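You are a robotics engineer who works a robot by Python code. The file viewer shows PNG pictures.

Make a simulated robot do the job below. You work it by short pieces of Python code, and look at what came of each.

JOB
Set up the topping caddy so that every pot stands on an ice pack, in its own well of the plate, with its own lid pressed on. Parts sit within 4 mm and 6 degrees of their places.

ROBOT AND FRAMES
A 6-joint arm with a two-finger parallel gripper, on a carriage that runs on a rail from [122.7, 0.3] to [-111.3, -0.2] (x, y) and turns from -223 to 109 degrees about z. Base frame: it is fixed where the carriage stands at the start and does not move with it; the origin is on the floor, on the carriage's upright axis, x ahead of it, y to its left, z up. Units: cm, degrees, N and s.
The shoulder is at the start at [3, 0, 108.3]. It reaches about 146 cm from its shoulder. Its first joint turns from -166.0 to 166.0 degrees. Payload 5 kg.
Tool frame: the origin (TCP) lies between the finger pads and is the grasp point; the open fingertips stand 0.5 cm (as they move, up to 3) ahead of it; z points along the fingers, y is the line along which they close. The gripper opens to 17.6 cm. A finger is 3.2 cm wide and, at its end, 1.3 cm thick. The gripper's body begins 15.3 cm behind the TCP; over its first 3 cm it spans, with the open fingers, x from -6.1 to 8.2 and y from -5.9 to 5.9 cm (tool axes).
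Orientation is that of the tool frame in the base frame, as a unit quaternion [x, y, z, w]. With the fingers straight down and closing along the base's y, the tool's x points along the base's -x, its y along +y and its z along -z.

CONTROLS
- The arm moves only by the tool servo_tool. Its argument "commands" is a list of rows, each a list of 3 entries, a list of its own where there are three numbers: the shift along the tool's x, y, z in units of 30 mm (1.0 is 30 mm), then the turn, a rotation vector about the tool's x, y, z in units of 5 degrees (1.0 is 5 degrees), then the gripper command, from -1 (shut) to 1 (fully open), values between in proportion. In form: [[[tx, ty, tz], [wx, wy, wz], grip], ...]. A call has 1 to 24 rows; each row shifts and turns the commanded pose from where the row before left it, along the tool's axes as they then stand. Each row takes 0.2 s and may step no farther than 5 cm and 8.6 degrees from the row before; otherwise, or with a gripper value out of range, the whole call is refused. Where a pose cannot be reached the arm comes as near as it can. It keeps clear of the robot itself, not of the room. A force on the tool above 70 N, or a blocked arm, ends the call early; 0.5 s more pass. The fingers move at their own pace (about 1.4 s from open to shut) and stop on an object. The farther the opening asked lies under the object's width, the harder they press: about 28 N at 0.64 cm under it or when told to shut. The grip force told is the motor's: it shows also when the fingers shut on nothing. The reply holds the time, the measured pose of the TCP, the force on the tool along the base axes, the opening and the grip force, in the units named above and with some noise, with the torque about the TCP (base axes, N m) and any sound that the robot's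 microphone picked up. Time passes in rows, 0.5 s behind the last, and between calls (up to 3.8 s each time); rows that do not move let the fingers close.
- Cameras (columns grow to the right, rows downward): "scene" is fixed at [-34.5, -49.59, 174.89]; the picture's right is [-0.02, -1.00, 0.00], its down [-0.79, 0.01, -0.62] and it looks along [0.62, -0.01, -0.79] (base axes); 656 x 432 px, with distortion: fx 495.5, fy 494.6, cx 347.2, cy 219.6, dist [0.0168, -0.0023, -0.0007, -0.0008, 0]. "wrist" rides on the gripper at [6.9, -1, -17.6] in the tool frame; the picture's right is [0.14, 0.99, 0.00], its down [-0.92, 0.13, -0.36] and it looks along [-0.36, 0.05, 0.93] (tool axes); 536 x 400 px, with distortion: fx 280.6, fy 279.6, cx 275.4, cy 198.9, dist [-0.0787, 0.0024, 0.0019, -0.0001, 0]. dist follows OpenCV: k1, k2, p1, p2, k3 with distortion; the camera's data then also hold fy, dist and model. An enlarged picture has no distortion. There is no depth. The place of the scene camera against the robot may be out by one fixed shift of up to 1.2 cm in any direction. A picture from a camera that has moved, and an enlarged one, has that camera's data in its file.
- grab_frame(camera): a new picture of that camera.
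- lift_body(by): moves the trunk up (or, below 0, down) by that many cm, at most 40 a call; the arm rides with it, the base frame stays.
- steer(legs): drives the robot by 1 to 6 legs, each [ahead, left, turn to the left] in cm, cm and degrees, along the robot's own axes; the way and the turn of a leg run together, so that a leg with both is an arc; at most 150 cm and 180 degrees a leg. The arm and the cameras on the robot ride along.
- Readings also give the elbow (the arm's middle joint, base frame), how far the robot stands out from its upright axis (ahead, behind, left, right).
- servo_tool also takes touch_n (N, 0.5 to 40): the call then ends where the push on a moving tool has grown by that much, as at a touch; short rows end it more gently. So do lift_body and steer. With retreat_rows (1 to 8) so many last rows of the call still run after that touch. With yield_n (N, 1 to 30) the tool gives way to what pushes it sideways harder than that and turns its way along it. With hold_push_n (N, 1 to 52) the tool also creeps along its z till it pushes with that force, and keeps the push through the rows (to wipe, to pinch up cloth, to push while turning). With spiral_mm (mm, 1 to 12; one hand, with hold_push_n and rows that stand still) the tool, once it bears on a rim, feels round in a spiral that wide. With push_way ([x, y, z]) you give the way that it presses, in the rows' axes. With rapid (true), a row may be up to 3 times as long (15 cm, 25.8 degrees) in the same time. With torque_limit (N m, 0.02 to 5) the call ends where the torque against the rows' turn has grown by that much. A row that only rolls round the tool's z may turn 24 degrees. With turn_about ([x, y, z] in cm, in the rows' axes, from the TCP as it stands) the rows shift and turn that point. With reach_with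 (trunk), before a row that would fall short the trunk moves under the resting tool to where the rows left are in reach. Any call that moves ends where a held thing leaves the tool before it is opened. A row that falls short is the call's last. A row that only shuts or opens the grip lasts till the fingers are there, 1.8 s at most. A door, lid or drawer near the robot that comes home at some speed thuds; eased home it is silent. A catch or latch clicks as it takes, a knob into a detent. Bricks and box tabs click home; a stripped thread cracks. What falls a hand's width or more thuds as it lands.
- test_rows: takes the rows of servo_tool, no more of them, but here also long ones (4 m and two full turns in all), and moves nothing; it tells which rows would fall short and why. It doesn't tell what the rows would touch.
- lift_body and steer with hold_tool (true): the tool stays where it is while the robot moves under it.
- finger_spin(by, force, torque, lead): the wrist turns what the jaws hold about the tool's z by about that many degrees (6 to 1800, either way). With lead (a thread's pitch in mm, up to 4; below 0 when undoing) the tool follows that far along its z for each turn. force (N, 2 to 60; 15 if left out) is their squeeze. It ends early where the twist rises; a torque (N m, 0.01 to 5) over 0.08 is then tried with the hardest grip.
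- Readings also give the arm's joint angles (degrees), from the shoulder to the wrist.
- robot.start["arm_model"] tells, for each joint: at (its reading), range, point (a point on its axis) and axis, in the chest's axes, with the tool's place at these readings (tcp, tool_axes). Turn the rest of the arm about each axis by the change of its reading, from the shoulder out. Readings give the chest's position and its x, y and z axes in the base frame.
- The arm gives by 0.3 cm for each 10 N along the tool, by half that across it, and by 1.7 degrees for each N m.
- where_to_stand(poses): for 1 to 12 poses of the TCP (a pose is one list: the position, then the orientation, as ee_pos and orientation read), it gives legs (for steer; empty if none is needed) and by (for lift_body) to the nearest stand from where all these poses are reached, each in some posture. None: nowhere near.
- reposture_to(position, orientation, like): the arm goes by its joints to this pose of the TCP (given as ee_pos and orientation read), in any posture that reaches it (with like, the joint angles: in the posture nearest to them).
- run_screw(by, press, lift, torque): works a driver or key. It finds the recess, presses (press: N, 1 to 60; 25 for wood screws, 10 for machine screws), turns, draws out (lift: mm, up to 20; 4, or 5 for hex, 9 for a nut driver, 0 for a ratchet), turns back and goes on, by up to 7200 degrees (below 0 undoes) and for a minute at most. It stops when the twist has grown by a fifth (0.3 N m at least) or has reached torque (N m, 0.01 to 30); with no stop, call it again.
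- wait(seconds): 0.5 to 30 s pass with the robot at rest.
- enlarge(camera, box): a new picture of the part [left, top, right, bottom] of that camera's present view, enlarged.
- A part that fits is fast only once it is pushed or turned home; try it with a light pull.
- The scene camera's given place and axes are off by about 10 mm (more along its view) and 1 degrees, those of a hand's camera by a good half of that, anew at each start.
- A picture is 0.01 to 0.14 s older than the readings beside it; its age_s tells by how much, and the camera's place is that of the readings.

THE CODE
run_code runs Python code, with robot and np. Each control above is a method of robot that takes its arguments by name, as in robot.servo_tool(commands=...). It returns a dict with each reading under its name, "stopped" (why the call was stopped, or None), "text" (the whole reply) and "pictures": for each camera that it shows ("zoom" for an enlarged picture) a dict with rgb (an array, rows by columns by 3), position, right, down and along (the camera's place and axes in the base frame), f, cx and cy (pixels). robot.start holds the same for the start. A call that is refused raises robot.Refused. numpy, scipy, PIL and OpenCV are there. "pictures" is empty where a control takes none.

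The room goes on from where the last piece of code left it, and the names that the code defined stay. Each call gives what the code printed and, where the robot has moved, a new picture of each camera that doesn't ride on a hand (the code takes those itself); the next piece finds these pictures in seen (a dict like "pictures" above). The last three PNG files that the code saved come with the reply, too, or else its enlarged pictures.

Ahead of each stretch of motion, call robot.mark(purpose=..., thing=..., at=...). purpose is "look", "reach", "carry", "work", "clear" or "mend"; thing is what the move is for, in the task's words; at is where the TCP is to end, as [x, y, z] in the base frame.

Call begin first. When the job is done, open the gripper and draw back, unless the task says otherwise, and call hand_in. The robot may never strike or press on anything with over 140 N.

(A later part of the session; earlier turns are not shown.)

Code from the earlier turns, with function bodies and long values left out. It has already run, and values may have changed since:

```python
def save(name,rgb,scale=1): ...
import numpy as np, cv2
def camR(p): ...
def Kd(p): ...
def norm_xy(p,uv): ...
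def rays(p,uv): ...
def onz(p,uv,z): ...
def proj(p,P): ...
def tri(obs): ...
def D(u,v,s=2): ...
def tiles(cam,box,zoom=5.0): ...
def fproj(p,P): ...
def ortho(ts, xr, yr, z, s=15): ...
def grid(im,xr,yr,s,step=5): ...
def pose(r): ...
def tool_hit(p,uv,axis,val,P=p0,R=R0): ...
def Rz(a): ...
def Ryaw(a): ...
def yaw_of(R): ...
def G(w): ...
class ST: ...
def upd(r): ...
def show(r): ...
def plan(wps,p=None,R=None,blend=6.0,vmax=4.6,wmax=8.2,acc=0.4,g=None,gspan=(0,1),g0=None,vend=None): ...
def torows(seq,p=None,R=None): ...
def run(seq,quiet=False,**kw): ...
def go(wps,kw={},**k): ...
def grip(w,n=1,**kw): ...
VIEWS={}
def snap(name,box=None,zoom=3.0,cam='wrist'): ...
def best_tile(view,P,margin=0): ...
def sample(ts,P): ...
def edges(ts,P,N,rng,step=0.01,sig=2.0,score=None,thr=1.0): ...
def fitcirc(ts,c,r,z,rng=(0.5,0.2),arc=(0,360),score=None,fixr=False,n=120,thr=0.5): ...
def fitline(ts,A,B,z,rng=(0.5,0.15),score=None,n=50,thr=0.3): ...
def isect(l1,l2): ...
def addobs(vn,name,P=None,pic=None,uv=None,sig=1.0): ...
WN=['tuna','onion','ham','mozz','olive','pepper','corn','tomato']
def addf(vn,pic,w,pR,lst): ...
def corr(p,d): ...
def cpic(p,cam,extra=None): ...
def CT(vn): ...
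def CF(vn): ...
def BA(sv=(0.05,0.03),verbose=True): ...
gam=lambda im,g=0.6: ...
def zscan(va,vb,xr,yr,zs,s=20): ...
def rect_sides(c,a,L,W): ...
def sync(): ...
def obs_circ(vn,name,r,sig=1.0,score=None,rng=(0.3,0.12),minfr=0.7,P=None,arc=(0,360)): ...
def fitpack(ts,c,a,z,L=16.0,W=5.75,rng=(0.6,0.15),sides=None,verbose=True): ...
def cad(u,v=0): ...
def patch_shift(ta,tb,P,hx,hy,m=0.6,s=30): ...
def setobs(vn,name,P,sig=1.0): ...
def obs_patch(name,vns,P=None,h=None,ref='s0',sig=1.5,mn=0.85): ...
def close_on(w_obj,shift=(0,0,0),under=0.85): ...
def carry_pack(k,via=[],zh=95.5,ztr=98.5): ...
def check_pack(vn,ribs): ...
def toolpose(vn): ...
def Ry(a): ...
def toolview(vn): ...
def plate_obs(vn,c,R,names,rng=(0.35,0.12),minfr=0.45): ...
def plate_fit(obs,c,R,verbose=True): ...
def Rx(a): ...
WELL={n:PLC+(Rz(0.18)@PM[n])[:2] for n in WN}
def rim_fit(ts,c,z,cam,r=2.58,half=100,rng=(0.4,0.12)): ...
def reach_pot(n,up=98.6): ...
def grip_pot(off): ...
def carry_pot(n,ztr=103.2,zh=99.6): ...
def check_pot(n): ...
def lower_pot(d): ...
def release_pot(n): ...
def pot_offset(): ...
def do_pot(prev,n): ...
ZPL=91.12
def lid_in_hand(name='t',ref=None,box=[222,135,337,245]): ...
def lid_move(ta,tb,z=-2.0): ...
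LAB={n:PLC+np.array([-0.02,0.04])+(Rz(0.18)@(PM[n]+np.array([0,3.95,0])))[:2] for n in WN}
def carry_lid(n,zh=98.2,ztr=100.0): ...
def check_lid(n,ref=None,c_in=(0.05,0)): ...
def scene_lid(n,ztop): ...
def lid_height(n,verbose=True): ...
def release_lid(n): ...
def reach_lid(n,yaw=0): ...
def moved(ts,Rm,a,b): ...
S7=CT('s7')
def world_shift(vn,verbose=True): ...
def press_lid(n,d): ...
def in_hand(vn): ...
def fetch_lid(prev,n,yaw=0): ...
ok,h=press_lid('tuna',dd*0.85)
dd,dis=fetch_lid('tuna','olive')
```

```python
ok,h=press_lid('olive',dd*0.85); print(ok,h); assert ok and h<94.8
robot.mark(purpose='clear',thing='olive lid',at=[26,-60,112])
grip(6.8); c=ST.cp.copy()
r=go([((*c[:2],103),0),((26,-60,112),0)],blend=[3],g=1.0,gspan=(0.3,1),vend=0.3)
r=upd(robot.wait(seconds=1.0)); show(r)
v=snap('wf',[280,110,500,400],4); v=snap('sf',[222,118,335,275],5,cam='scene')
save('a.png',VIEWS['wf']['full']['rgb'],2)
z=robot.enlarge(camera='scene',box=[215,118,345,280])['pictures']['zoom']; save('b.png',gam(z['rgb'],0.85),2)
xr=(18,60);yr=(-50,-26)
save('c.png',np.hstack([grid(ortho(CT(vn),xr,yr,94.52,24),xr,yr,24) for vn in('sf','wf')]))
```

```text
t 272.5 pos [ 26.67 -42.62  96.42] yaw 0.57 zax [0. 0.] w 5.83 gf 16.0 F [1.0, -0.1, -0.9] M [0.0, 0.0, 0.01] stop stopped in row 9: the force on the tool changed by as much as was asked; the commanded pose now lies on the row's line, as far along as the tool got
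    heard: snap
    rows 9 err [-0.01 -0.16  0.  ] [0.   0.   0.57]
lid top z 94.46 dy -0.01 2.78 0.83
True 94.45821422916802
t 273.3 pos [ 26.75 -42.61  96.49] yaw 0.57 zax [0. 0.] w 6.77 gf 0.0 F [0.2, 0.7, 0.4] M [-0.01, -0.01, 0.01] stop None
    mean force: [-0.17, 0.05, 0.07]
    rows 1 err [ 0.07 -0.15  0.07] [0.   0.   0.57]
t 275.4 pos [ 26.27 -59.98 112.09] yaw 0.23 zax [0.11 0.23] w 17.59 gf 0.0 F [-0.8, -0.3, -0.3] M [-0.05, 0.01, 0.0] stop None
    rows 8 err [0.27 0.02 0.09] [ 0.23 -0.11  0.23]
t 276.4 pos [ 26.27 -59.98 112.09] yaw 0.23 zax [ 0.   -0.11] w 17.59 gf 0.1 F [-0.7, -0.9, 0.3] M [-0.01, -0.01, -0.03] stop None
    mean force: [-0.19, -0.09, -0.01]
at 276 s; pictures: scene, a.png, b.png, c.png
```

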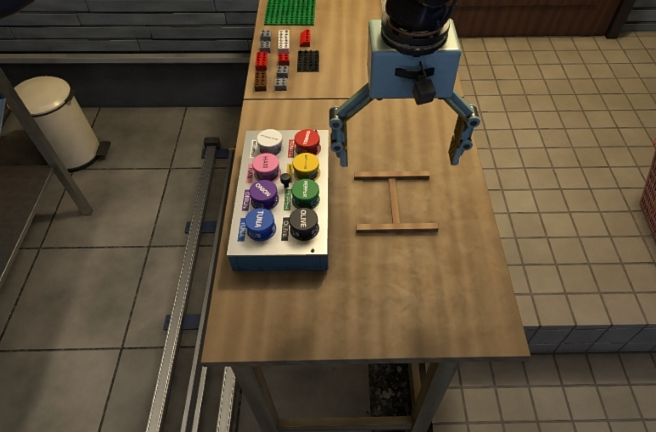

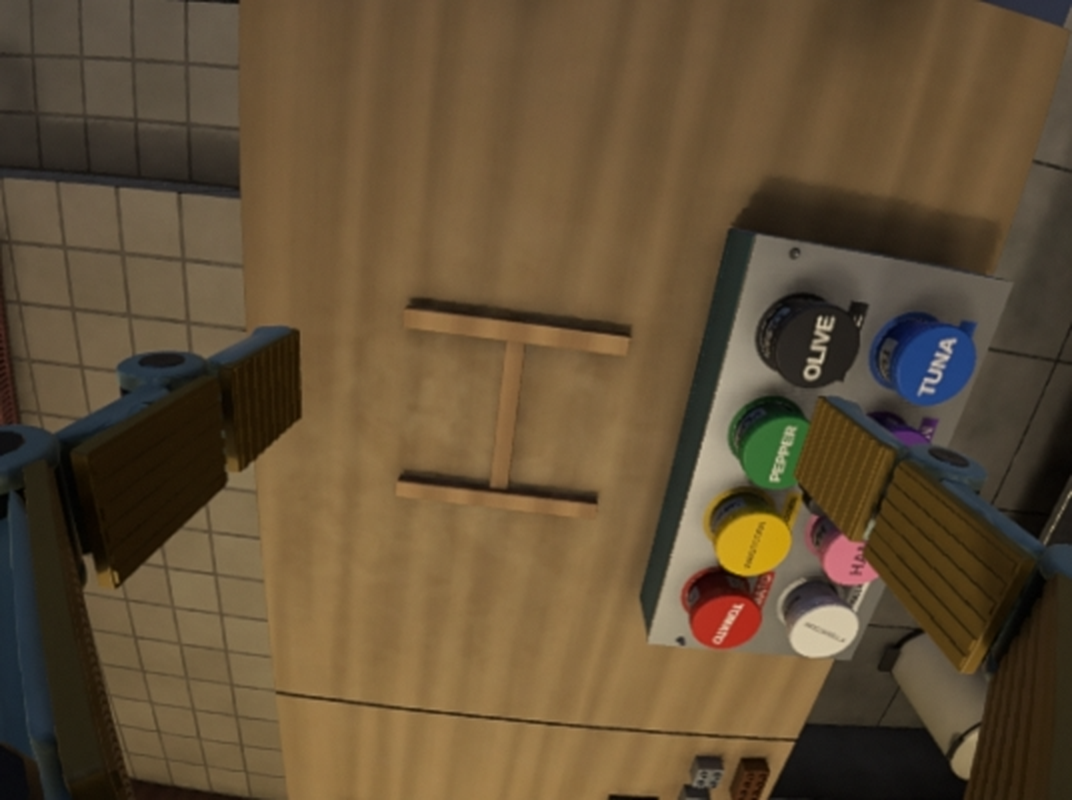

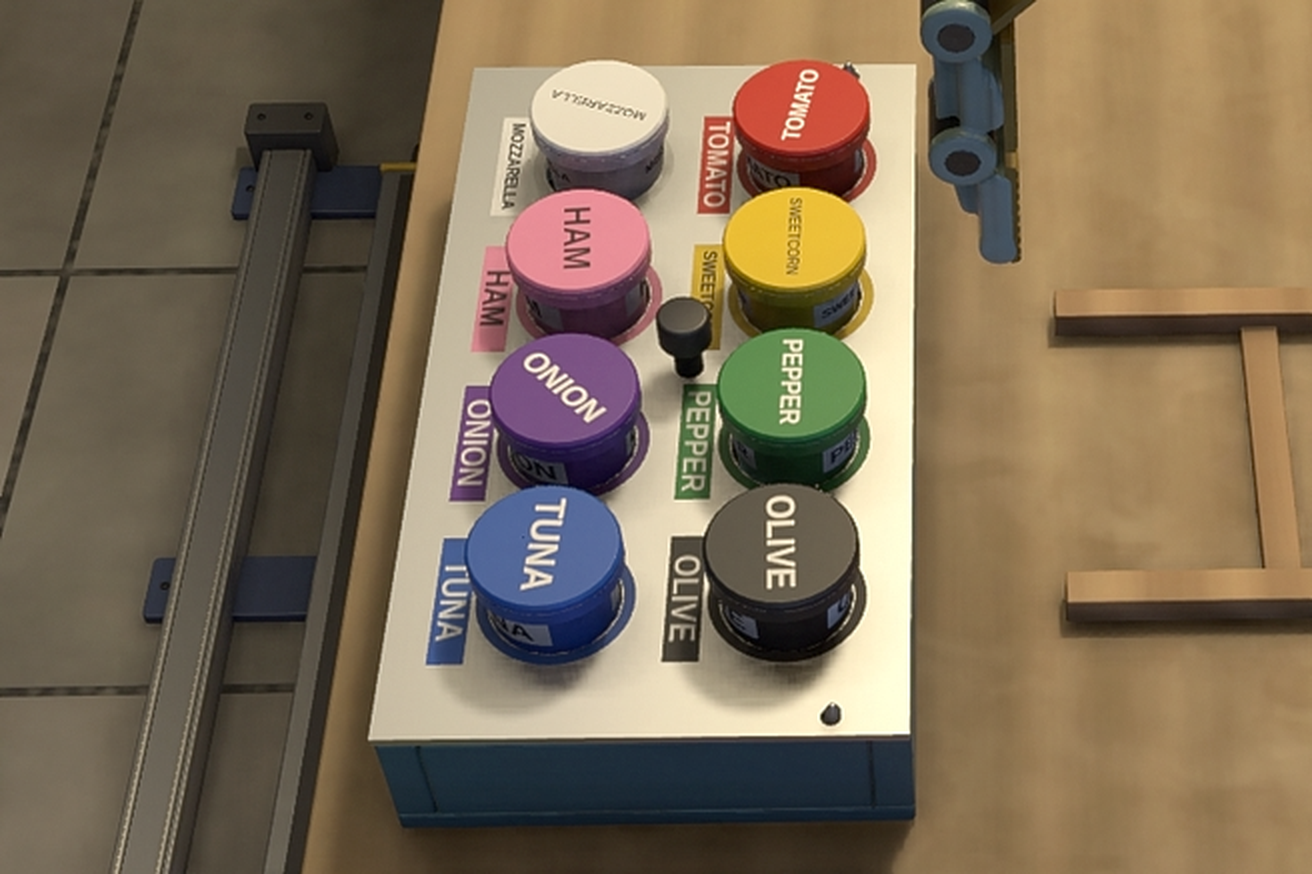

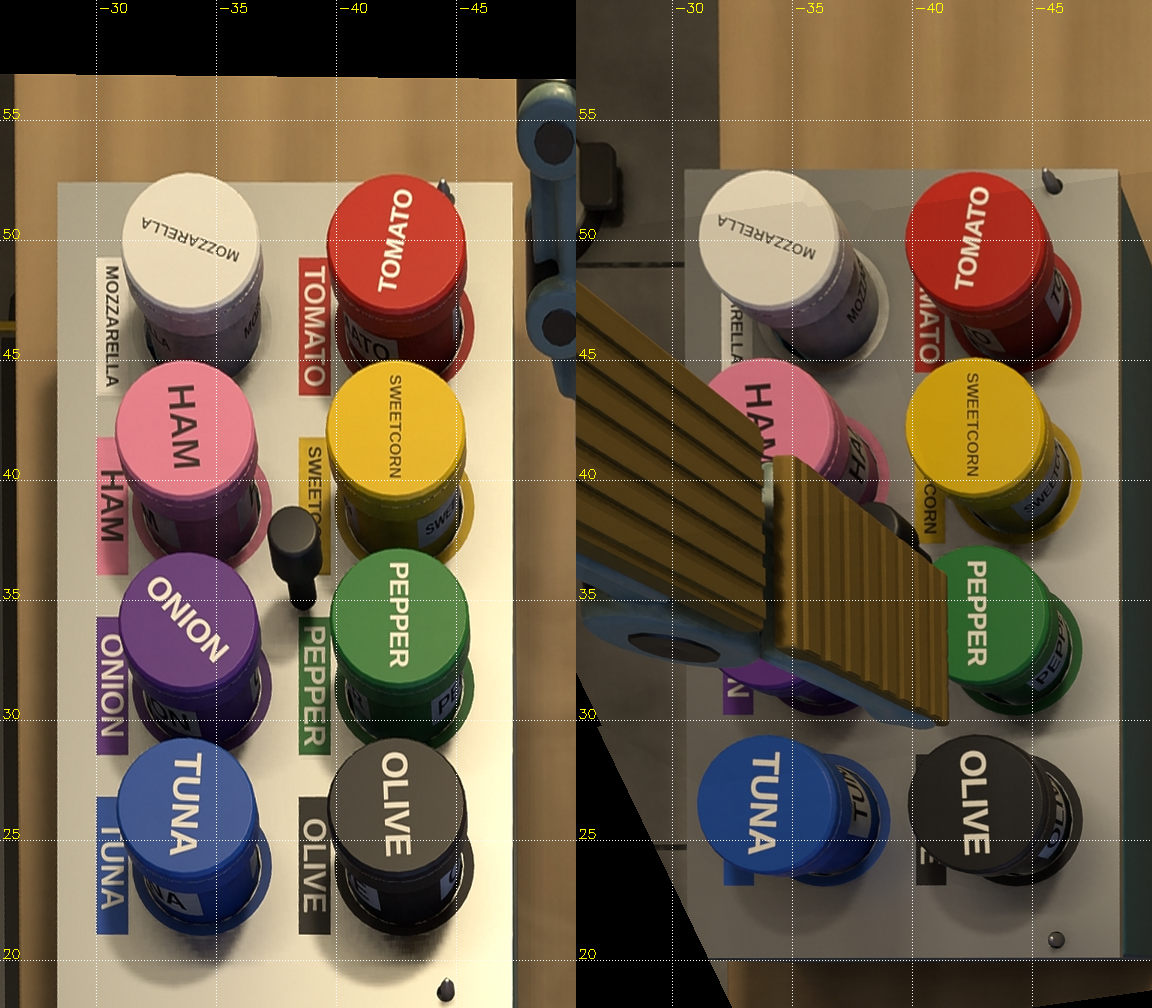

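```python
A,B=CT('sf'),CT('wf'); fa,fb=CF('sf'),CF('wf')
for n in('tomato','pepper','tuna','olive'): print('label',n,patch_shift(S7,A,np.r_[LAB[n]+[-1.2,0],ZPL],1.2,0.6,m=0.4))
for n in WN:
    best=None
    for c0 in((0,0),(0,-0.2),(0.12,0),(0,0.12)):
        c,rr,e,fr=fitcirc(A,WELL[n]+c0,2.79,94.52,rng=(0.12,0.06),fixr=True)
        if best is None or fr>best[1]: best=(c,fr)
    c,fr=best
    hx,hy=(0.9,2.1) if n=='mozz' else (2.1,0.8)
    dd_,cc=patch_shift(A,B,np.r_[c,94.52],hx,hy,m=0.5)
    P,res=tri([(fa,proj(fa,np.r_[c,94.52])),(fb,proj(fb,np.r_[c+dd_,94.52]))])
    print('%-7s offset from well'%n,c-WELL[n],'fit %.2f'%fr,'| wrist-scene',dd_,'match %.2f'%cc,'z %.2f'%P[2] if cc>0.7 else 'hidden')
z=robot.enlarge(camera='scene',box=[245,125,330,182])['pictures']['zoom']; save('a.png',gam(z['rgb'],0.75),2)
z=robot.enlarge(camera='wrist',box=[335,265,440,340])['pictures']['zoom']; save('b.png',gam(z['rgb'],0.75),2)
```

```text
label tomato (array([-0.  , -0.08]), 0.9526913166046143)
label pepper (array([-0.  , -0.02]), 0.9684355854988098)
label tuna (array([0.03, 0.01]), 0.9625835418701172)
label olive (array([-0.,  0.]), 0.9837287664413452)
tuna    offset from well [-0.01  0.07] fit 0.93 | wrist-scene [ 0.04 -0.09] match 0.99 z 94.40
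onion   offset from well [-0.08 -0.04] fit 0.90 | wrist-scene [0.43 0.27] match 0.14 hidden
ham     offset from well [0.1  0.07] fit 0.96 | wrist-scene [ 0.07 -0.04] match 0.79 z 94.41
mozz    offset from well [ 0.11 -0.17] fit 0.93 | wrist-scene [ 0.1  -0.01] match 0.99 z 94.45
olive   offset from well [-0.02  0.07] fit 0.89 | wrist-scene [ 0.06 -0.11] match 0.99 z 94.36
pepper  offset from well [ 0.05 -0.06] fit 0.91 | wrist-scene [ 0.06 -0.08] match 0.99 z 94.36
corn    offset from well [0.07 0.08] fit 0.93 | wrist-scene [ 0.07 -0.05] match 0.97 z 94.37
tomato  offset from well [0.03 0.02] fit 0.92 | wrist-scene [ 0.11 -0.03] match 0.99 z 94.39
at 276 s; pictures: a.png, b.png
```

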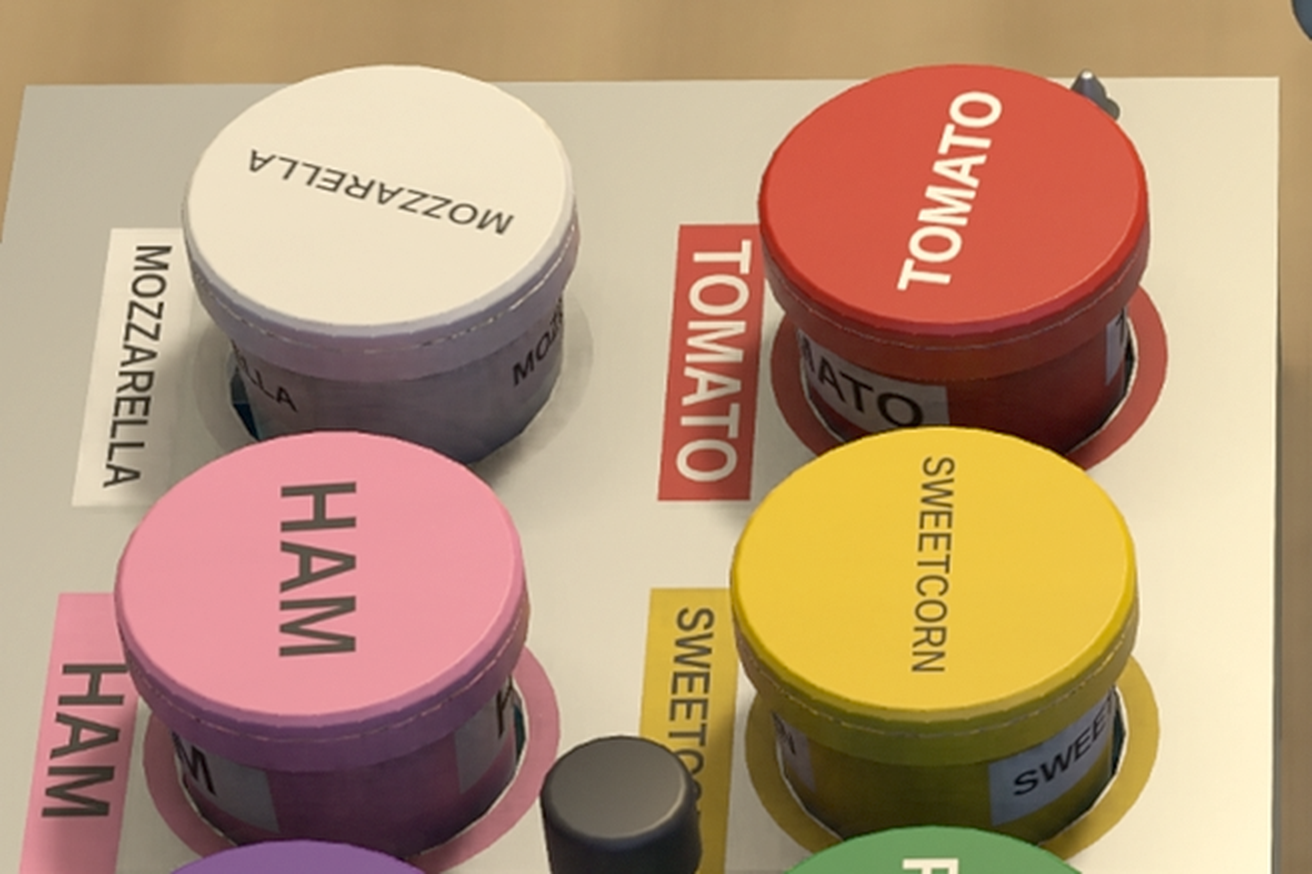

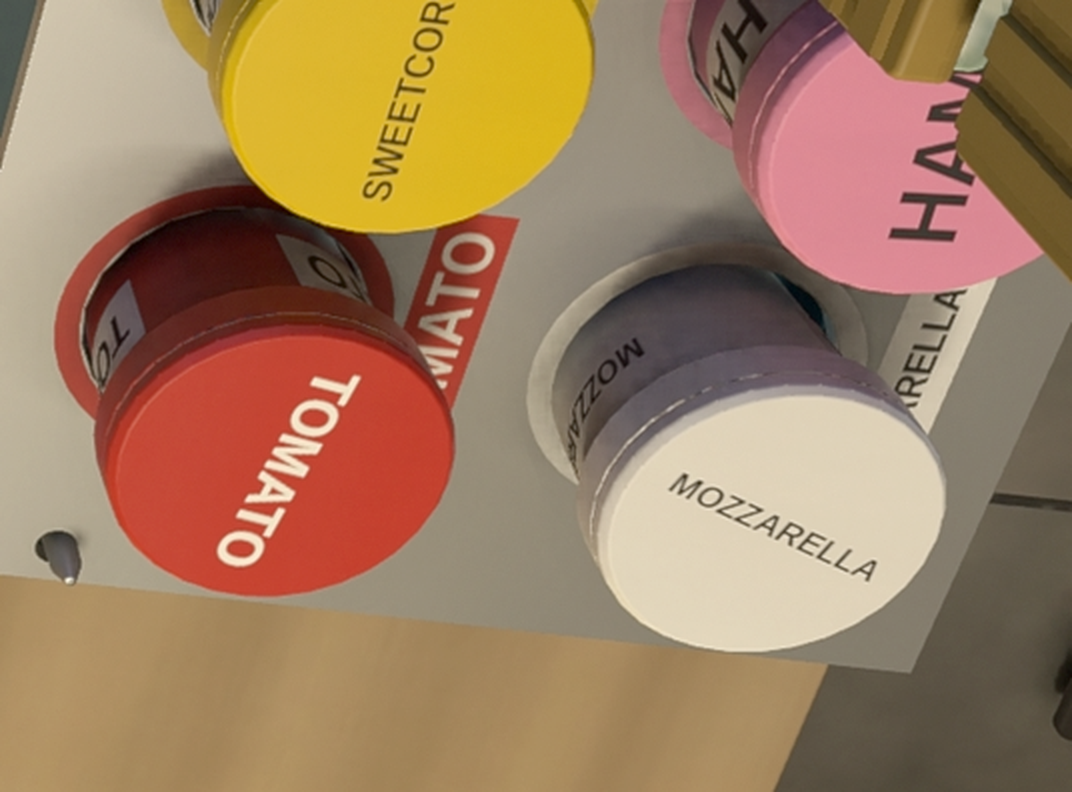

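Request:
hand_in()

```text
Handed in.
```

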